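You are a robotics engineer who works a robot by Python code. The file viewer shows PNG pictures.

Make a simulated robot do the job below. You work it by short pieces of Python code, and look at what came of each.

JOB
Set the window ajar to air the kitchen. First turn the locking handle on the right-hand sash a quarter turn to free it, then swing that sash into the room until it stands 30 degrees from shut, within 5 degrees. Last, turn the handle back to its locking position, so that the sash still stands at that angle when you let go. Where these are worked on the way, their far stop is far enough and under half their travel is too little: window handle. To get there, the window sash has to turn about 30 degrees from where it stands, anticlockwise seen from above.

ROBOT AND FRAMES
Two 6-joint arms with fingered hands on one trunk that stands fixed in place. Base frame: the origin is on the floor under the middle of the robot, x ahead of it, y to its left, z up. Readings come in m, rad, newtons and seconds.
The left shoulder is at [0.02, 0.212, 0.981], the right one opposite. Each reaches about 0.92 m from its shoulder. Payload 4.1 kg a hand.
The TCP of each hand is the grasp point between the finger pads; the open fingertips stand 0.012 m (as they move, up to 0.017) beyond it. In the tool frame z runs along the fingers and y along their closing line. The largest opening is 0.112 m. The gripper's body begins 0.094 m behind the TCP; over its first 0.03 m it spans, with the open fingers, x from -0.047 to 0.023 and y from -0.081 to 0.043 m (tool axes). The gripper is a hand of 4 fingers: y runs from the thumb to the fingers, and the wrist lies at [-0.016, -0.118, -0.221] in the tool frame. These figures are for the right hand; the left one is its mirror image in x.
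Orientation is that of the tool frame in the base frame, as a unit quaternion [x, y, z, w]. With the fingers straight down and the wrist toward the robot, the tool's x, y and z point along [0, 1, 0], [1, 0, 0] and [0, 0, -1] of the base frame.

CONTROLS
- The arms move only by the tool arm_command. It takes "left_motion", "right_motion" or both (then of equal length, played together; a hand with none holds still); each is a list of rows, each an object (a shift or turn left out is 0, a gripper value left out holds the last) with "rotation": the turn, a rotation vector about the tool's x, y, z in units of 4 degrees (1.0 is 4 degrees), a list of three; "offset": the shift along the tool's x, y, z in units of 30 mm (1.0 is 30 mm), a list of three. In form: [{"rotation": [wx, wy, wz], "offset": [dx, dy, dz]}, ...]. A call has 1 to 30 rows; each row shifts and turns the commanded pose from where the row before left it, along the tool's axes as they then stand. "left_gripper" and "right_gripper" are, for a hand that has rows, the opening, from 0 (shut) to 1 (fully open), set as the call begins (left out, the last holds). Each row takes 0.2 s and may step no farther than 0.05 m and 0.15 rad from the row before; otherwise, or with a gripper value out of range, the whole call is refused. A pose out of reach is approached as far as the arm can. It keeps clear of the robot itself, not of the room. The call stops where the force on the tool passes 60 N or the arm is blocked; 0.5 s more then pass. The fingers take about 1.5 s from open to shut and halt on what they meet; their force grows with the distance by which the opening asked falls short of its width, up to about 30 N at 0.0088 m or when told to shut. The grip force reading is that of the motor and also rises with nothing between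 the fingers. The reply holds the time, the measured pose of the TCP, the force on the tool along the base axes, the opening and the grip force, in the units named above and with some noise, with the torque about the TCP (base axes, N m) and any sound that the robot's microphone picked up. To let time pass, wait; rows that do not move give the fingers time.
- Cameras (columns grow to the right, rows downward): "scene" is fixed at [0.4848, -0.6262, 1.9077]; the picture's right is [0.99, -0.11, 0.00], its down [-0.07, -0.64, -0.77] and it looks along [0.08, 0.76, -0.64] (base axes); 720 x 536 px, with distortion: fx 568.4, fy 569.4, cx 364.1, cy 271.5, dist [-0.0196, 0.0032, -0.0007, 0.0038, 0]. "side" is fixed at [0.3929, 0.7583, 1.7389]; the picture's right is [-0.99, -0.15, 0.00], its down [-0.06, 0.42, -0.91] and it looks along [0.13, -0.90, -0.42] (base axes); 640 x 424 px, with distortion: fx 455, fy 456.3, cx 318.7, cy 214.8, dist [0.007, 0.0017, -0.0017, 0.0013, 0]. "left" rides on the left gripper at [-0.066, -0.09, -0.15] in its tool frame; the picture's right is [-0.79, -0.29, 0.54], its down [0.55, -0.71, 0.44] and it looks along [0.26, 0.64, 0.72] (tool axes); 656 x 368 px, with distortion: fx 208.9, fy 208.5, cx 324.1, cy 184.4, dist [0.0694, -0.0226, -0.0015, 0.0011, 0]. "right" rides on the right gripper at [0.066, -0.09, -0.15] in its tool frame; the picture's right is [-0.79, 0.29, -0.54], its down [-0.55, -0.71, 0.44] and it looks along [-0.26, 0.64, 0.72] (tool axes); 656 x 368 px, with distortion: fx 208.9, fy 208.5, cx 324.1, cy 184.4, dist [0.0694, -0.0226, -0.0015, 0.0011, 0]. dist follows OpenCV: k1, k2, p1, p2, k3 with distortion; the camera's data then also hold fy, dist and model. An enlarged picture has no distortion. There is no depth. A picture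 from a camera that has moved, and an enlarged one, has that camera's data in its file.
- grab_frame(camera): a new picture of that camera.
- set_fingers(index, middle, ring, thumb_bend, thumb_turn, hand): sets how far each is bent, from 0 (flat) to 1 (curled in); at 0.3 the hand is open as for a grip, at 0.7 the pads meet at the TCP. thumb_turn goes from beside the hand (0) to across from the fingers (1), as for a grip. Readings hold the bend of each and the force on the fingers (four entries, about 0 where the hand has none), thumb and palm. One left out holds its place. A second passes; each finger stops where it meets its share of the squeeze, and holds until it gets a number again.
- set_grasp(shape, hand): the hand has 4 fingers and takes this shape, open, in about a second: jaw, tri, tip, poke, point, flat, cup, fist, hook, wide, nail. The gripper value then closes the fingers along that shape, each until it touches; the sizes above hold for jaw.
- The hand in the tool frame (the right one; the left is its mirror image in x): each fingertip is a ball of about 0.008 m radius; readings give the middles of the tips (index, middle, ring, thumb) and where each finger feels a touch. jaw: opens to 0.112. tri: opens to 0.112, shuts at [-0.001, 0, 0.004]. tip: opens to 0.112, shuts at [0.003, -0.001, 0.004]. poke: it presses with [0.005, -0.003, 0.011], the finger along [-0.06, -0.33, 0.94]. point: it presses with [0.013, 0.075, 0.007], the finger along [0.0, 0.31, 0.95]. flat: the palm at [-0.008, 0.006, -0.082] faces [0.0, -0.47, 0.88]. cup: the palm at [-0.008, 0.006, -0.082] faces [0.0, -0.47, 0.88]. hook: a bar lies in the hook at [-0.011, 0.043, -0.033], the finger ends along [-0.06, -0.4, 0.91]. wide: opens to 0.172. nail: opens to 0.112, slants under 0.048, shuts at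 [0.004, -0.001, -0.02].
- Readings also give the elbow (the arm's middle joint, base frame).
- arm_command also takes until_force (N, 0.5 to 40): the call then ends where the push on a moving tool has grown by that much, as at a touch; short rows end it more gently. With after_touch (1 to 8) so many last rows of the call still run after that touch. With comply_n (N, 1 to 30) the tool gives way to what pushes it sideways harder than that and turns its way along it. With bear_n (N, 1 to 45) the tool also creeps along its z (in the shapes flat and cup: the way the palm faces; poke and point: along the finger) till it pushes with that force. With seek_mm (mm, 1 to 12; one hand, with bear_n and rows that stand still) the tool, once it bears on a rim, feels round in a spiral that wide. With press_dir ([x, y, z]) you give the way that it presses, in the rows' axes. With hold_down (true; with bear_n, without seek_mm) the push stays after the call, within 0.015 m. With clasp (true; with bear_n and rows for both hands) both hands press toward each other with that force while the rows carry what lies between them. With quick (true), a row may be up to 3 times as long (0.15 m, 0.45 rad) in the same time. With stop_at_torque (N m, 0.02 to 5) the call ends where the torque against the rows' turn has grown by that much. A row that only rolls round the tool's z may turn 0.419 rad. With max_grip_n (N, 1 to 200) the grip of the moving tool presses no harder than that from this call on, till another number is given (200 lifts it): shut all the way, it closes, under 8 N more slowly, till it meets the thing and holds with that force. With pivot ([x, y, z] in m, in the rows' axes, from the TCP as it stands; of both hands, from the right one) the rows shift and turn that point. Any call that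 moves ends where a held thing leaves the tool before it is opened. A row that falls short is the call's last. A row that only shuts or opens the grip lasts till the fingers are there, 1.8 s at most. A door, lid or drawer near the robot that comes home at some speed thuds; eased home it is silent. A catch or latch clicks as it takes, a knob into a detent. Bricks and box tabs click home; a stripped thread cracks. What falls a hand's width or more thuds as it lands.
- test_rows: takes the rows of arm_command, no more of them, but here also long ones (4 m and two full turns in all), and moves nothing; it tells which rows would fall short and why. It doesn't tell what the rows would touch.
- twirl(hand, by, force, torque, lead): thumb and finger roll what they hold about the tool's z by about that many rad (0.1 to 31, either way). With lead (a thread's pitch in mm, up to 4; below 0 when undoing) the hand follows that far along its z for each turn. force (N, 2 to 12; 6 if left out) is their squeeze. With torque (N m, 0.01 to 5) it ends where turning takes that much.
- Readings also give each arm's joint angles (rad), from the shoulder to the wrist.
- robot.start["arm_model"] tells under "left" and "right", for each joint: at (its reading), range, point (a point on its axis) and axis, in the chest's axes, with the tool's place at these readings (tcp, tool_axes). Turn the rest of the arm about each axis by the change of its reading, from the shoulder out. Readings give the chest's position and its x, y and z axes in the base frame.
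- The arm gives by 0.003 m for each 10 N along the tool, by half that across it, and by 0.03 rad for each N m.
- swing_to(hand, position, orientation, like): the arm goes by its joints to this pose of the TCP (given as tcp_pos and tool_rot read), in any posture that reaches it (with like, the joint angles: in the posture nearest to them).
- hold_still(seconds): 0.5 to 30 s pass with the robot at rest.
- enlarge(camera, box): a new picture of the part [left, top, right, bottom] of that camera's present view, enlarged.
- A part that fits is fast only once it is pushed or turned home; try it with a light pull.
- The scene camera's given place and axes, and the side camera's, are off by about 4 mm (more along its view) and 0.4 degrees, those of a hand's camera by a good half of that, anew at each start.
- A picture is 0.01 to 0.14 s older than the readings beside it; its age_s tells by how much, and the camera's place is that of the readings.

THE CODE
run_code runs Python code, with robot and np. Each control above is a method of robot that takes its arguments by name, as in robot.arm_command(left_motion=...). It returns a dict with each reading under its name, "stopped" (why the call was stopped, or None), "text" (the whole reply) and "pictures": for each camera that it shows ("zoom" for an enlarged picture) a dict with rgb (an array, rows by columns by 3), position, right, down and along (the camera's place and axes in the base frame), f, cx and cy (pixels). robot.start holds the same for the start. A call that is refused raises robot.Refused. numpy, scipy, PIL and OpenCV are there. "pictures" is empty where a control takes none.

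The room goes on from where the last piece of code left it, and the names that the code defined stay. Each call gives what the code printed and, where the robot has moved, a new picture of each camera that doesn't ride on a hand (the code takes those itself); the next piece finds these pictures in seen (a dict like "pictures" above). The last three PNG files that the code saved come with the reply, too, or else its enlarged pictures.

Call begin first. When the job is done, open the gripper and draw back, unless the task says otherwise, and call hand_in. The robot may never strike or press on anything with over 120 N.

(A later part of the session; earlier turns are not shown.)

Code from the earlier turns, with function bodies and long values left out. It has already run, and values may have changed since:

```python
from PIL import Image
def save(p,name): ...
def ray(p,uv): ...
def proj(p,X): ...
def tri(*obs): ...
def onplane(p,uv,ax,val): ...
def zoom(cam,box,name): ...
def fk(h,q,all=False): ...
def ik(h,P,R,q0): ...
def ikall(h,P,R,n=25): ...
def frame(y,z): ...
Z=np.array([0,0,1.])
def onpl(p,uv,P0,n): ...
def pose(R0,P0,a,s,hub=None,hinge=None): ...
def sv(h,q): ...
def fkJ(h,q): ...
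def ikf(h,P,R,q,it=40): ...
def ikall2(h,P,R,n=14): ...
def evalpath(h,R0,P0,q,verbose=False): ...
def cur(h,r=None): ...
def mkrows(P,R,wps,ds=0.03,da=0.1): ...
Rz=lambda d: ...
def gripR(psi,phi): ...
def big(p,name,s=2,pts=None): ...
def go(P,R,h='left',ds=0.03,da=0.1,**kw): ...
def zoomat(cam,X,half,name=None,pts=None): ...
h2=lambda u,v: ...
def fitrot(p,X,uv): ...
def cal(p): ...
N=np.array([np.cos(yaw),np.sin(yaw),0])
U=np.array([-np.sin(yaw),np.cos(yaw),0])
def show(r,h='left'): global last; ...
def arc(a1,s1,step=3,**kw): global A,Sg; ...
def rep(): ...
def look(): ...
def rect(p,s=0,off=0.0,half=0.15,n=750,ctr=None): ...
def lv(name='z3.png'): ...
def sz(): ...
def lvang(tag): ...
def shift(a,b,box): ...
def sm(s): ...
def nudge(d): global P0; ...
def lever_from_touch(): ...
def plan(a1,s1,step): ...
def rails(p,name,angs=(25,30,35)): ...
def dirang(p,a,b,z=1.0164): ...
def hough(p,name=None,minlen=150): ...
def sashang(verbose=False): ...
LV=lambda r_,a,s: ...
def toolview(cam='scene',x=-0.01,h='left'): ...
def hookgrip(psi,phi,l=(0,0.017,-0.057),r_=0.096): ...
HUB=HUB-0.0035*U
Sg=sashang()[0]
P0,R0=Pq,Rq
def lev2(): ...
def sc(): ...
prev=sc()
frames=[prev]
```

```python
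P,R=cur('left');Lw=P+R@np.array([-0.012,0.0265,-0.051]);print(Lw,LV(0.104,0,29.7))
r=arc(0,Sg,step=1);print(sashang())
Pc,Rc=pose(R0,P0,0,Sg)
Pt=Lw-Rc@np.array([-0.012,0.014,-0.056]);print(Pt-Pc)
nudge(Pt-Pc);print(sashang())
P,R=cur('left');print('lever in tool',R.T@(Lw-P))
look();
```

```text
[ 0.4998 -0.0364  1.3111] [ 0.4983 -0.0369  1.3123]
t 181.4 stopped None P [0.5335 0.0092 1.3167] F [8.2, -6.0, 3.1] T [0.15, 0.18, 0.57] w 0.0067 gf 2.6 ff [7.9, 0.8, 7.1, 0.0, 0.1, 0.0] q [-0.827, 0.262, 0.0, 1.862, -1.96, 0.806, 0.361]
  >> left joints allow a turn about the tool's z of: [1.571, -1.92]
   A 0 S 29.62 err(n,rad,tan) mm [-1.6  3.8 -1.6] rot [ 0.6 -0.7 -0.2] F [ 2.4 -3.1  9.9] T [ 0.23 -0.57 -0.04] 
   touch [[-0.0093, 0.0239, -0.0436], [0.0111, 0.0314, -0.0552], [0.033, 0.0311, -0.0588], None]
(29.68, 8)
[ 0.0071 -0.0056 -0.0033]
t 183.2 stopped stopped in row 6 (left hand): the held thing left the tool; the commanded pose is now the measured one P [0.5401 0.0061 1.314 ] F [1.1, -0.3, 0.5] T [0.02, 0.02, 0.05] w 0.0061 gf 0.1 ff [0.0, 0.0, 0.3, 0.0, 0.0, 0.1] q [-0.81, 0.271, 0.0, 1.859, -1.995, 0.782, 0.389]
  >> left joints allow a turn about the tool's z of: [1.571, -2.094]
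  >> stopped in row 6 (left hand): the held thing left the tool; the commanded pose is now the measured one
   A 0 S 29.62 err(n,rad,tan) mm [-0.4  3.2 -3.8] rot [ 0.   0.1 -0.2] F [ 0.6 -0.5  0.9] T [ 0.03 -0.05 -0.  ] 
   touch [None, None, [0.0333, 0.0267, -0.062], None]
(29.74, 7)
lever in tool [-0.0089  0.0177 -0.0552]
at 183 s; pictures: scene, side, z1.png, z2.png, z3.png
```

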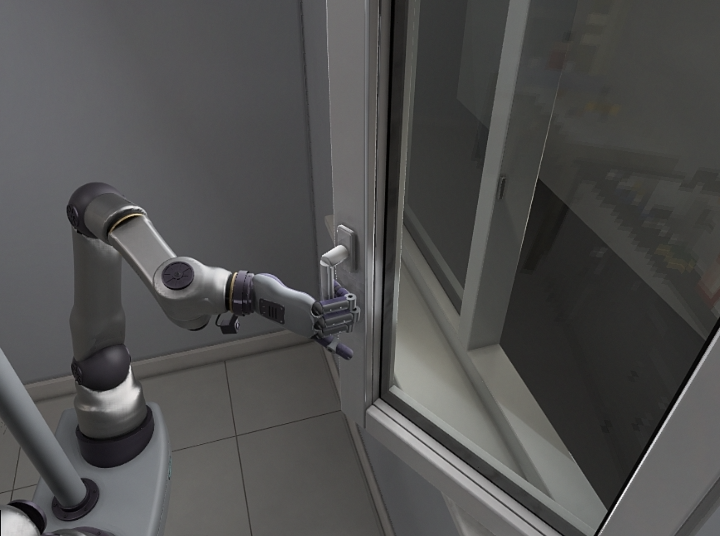

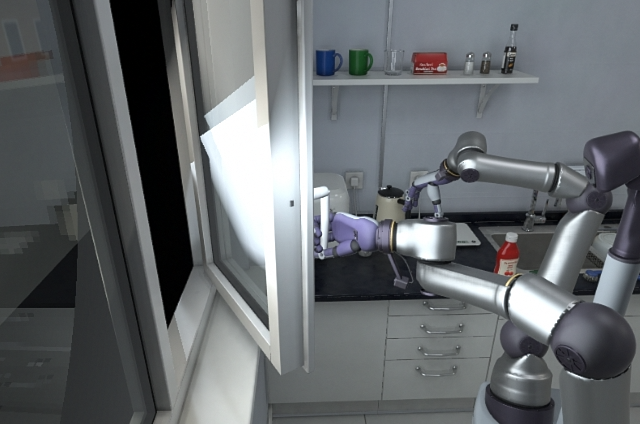

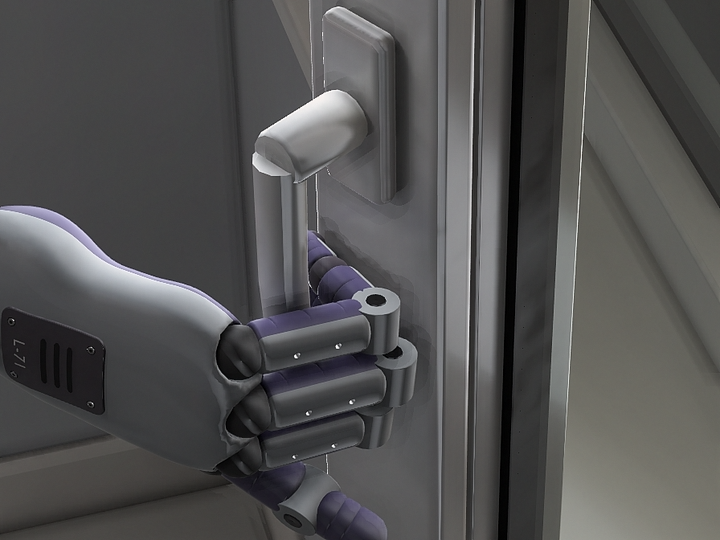

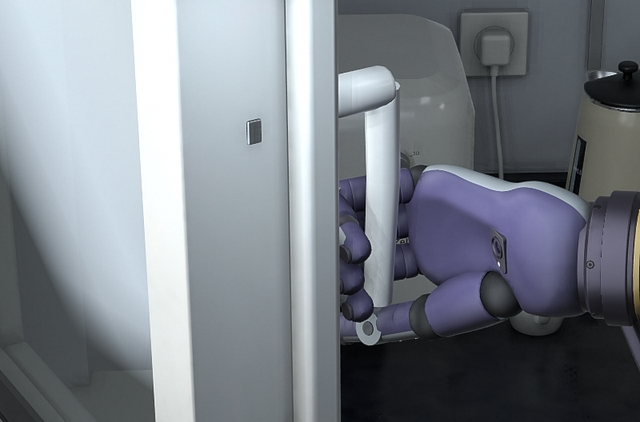

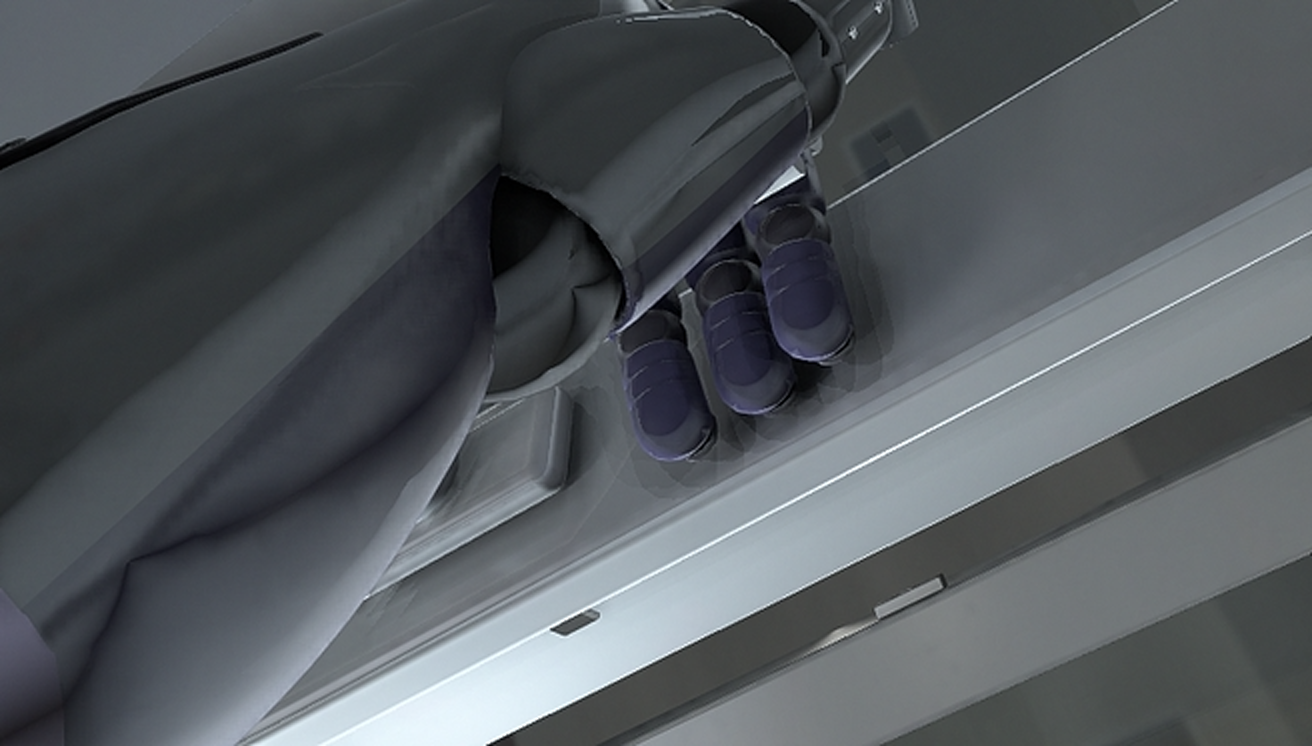

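```python
n_=Rz(29.7)@N;u_=Rz(29.7)@U
P,R=cur('left')
wps=[(P-0.005*u_+0.001*n_,R),(P-0.005*u_+0.001*n_-0.10*Z,R),(P-0.005*u_-0.10*Z-0.10*n_,R)]
print(robot.test_rows(left_motion=mkrows(P,R,wps,0.02))['text'])
r=robot.arm_command(left_motion=mkrows(P,R,[wps[0]],0.002)+mkrows(*wps[0],[wps[1]],0.005),until_force=4);show(r);print(sashang())
P,R=cur('left');print('lever end in tool',R.T@(LV(0.124,0,29.7)-P))
look();
```

```text
every row is in reach
left fingertips at the last pose, as now bent (base frame): [[0.434, -0.073, 1.211], [0.438, -0.071, 1.227], [0.434, -0.07, 1.245], [0.449, -0.133, 1.164]]
t 188.3 stopped None P [0.5442 0.002  1.2117] F [-0.1, -0.1, 0.7] T [-0.04, -0.03, 0.02] w 0.006 gf 0.1 ff [0.0, 0.1, 0.0, 0.0, 0.0, 0.0] q [-0.707, 0.326, 0.0, 2.101, -2.33, 0.885, 0.785]
  >> left joints allow a turn about the tool's z of: [2.793, -1.571]
(29.74, 7)
lever end in tool [ 0.0738  0.0118 -0.0674]
at 188 s; pictures: scene, side, z1.png, z2.png, z3.png
```

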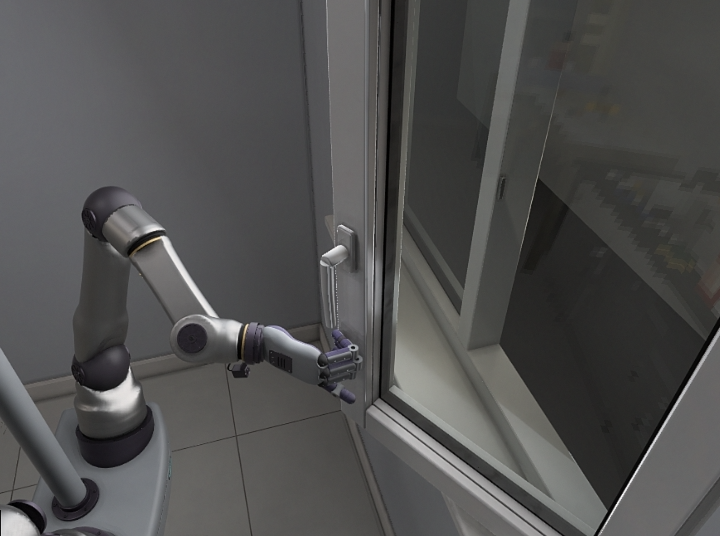

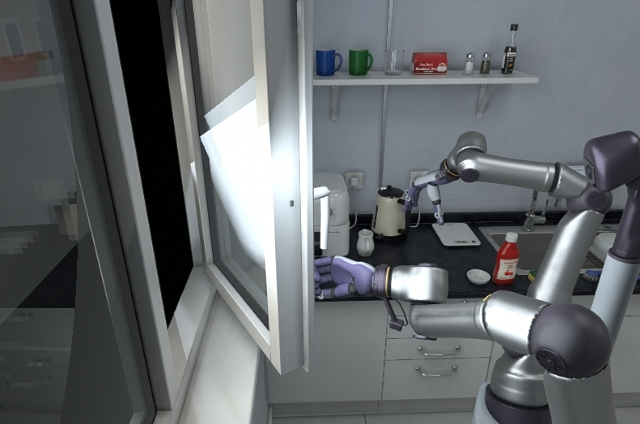

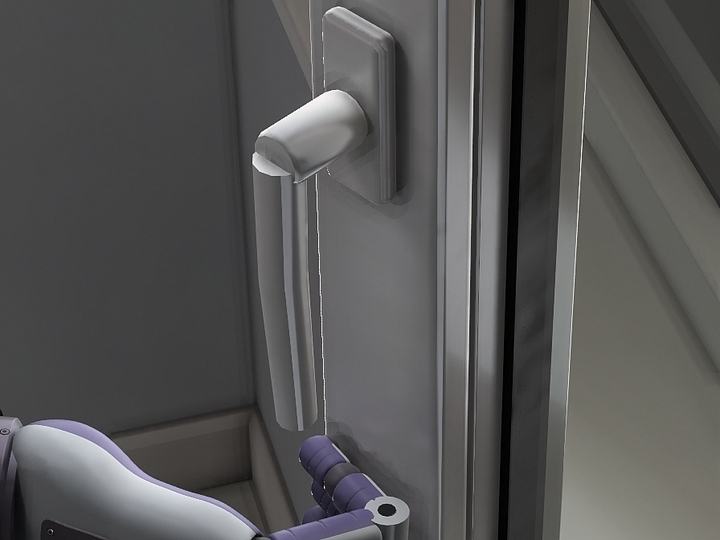

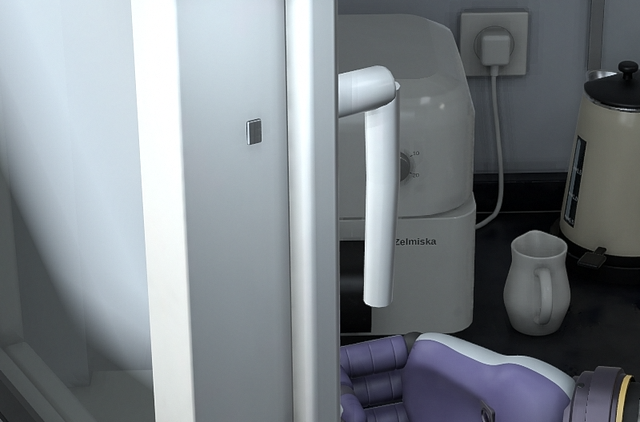

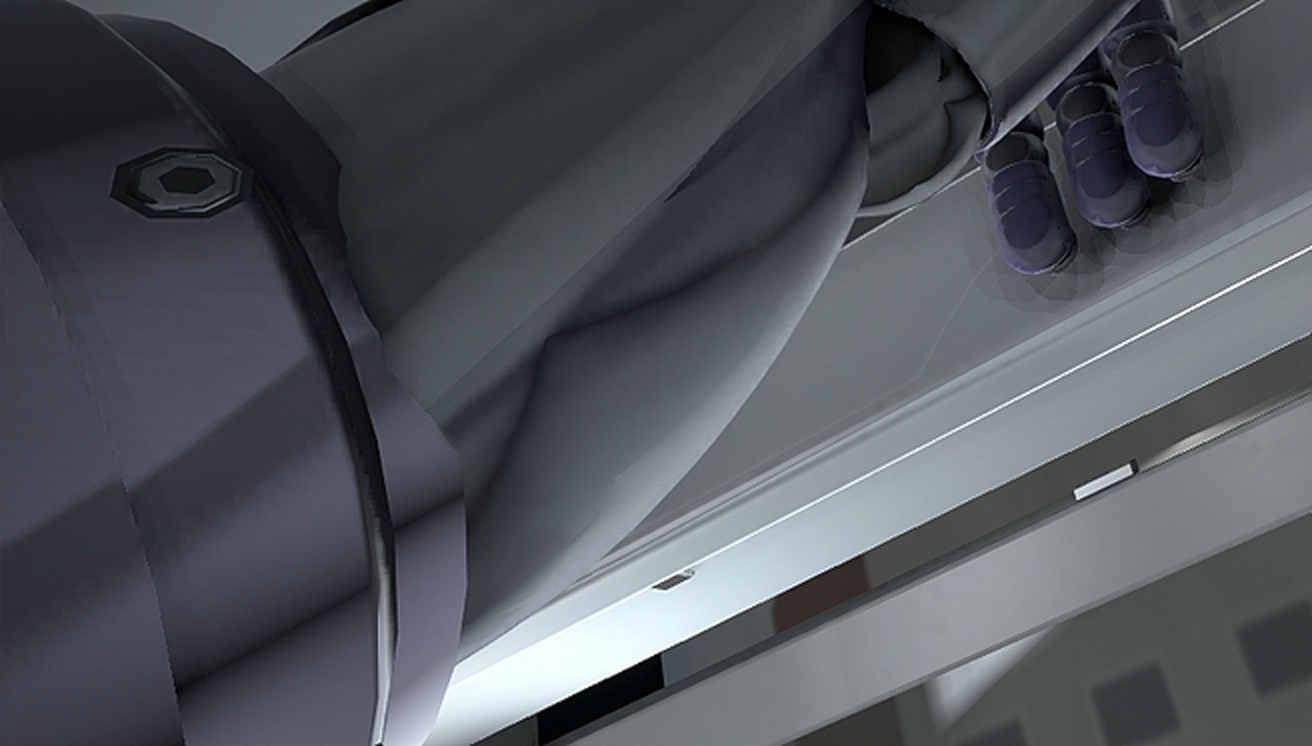

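```python
P,R=cur('left')
wps=[(P-0.09*n_,R),(P-0.16*n_+0.07*u_+0.03*Z,R)]
t=robot.test_rows(left_motion=mkrows(P,R,wps,0.015))['text'];print(t)
if t.startswith('every'):
    r=robot.arm_command(left_motion=mkrows(P,R,wps,0.015));show(r)
    r=robot.set_grasp(shape='jaw',hand='left');show(r)
r=robot.hold_still(seconds=5);show(r);print(sashang())
Sg=29.74
B1=cal(zoomat('scene',LV(0.06,0,Sg),55));B3=cal(zoomat('side',LV(0.06,0,Sg),45))
pts=[LV(0,0,Sg)]+[pose(np.eye(3),HUB+0.002*N-0.123*Z,a,Sg)[0] for a in (0,5,10)]
big(B1,'z1.png',1,pts);big(B3,'z2.png',1,pts)
zr=robot.enlarge(camera='scene',box=[320,340,620,536])['pictures']['zoom'];rails(zr,'z3.png')
```

```text
every row is in reach
left fingertips at the last pose, as now bent (base frame): [[0.343, -0.058, 1.241], [0.347, -0.055, 1.257], [0.342, -0.053, 1.275], [0.358, -0.118, 1.194]]
t 191.4 stopped None P [ 0.3751 -0.0473  1.2434] F [-0.3, -0.6, -0.4] T [0.0, -0.01, 0.01] w 0.006 gf 0.0 ff [0.0, 0.0, 0.1, 0.1, 0.1, 0.0] q [-1.225, 0.215, 0.0, 2.26, -1.854, 1.19, 0.641]
  >> left joints allow a turn about the tool's z of: [2.094, -1.222]
t 192.3 stopped None P [ 0.3753 -0.0472  1.2434] F [-0.4, -0.5, 0.7] T [-0.01, -0.01, 0.02] w 0.105 gf 0.0 ff [0.0, 0.0, 0.0, 0.1, 0.0, 0.0] q [-1.225, 0.215, 0.0, 2.258, -1.854, 1.19, 0.641]
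t 197.4 stopped None P [ 0.3752 -0.0472  1.2435] F [-0.4, 0.4, 0.3] T [-0.01, -0.03, 0.03] w 0.1113 gf 0.0 ff [0.0, 0.1, 0.1, 0.0, 0.0, 0.0] q [-1.225, 0.215, 0.0, 2.258, -1.854, 1.192, 0.641]
(29.75, 7)
at 197 s; pictures: scene, side, z1.png, z2.png, z3.png
```

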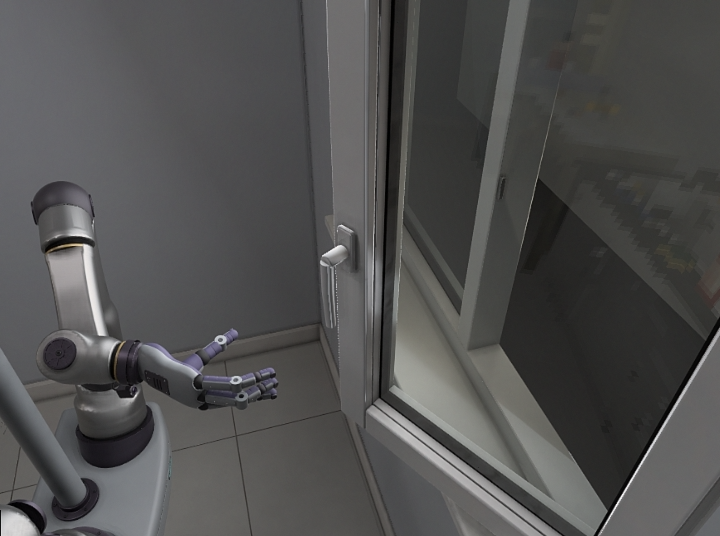

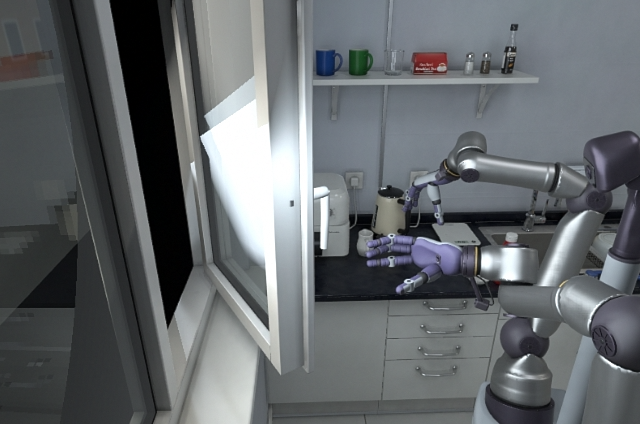

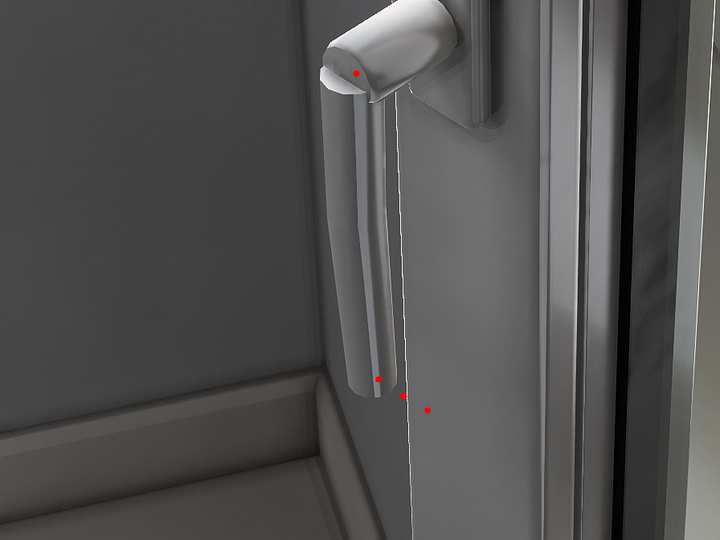

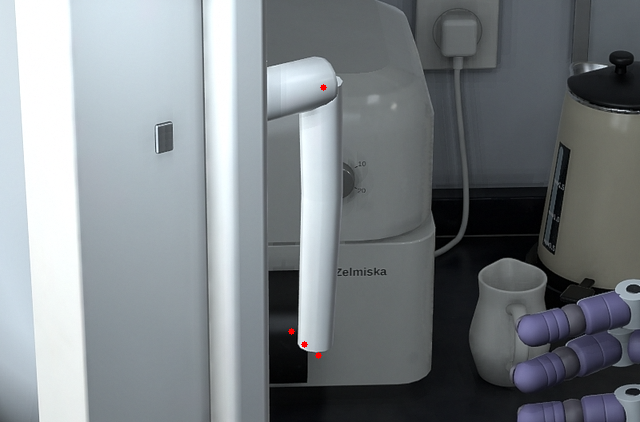

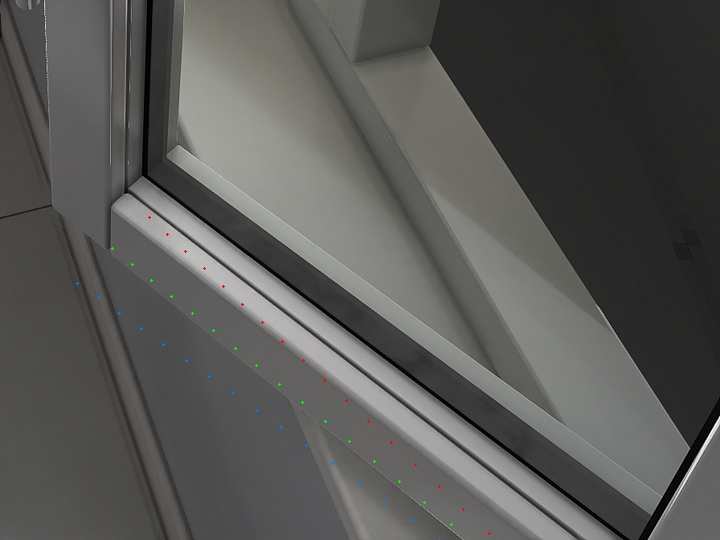

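Request:
hand_in()

```text
Handed in.
```

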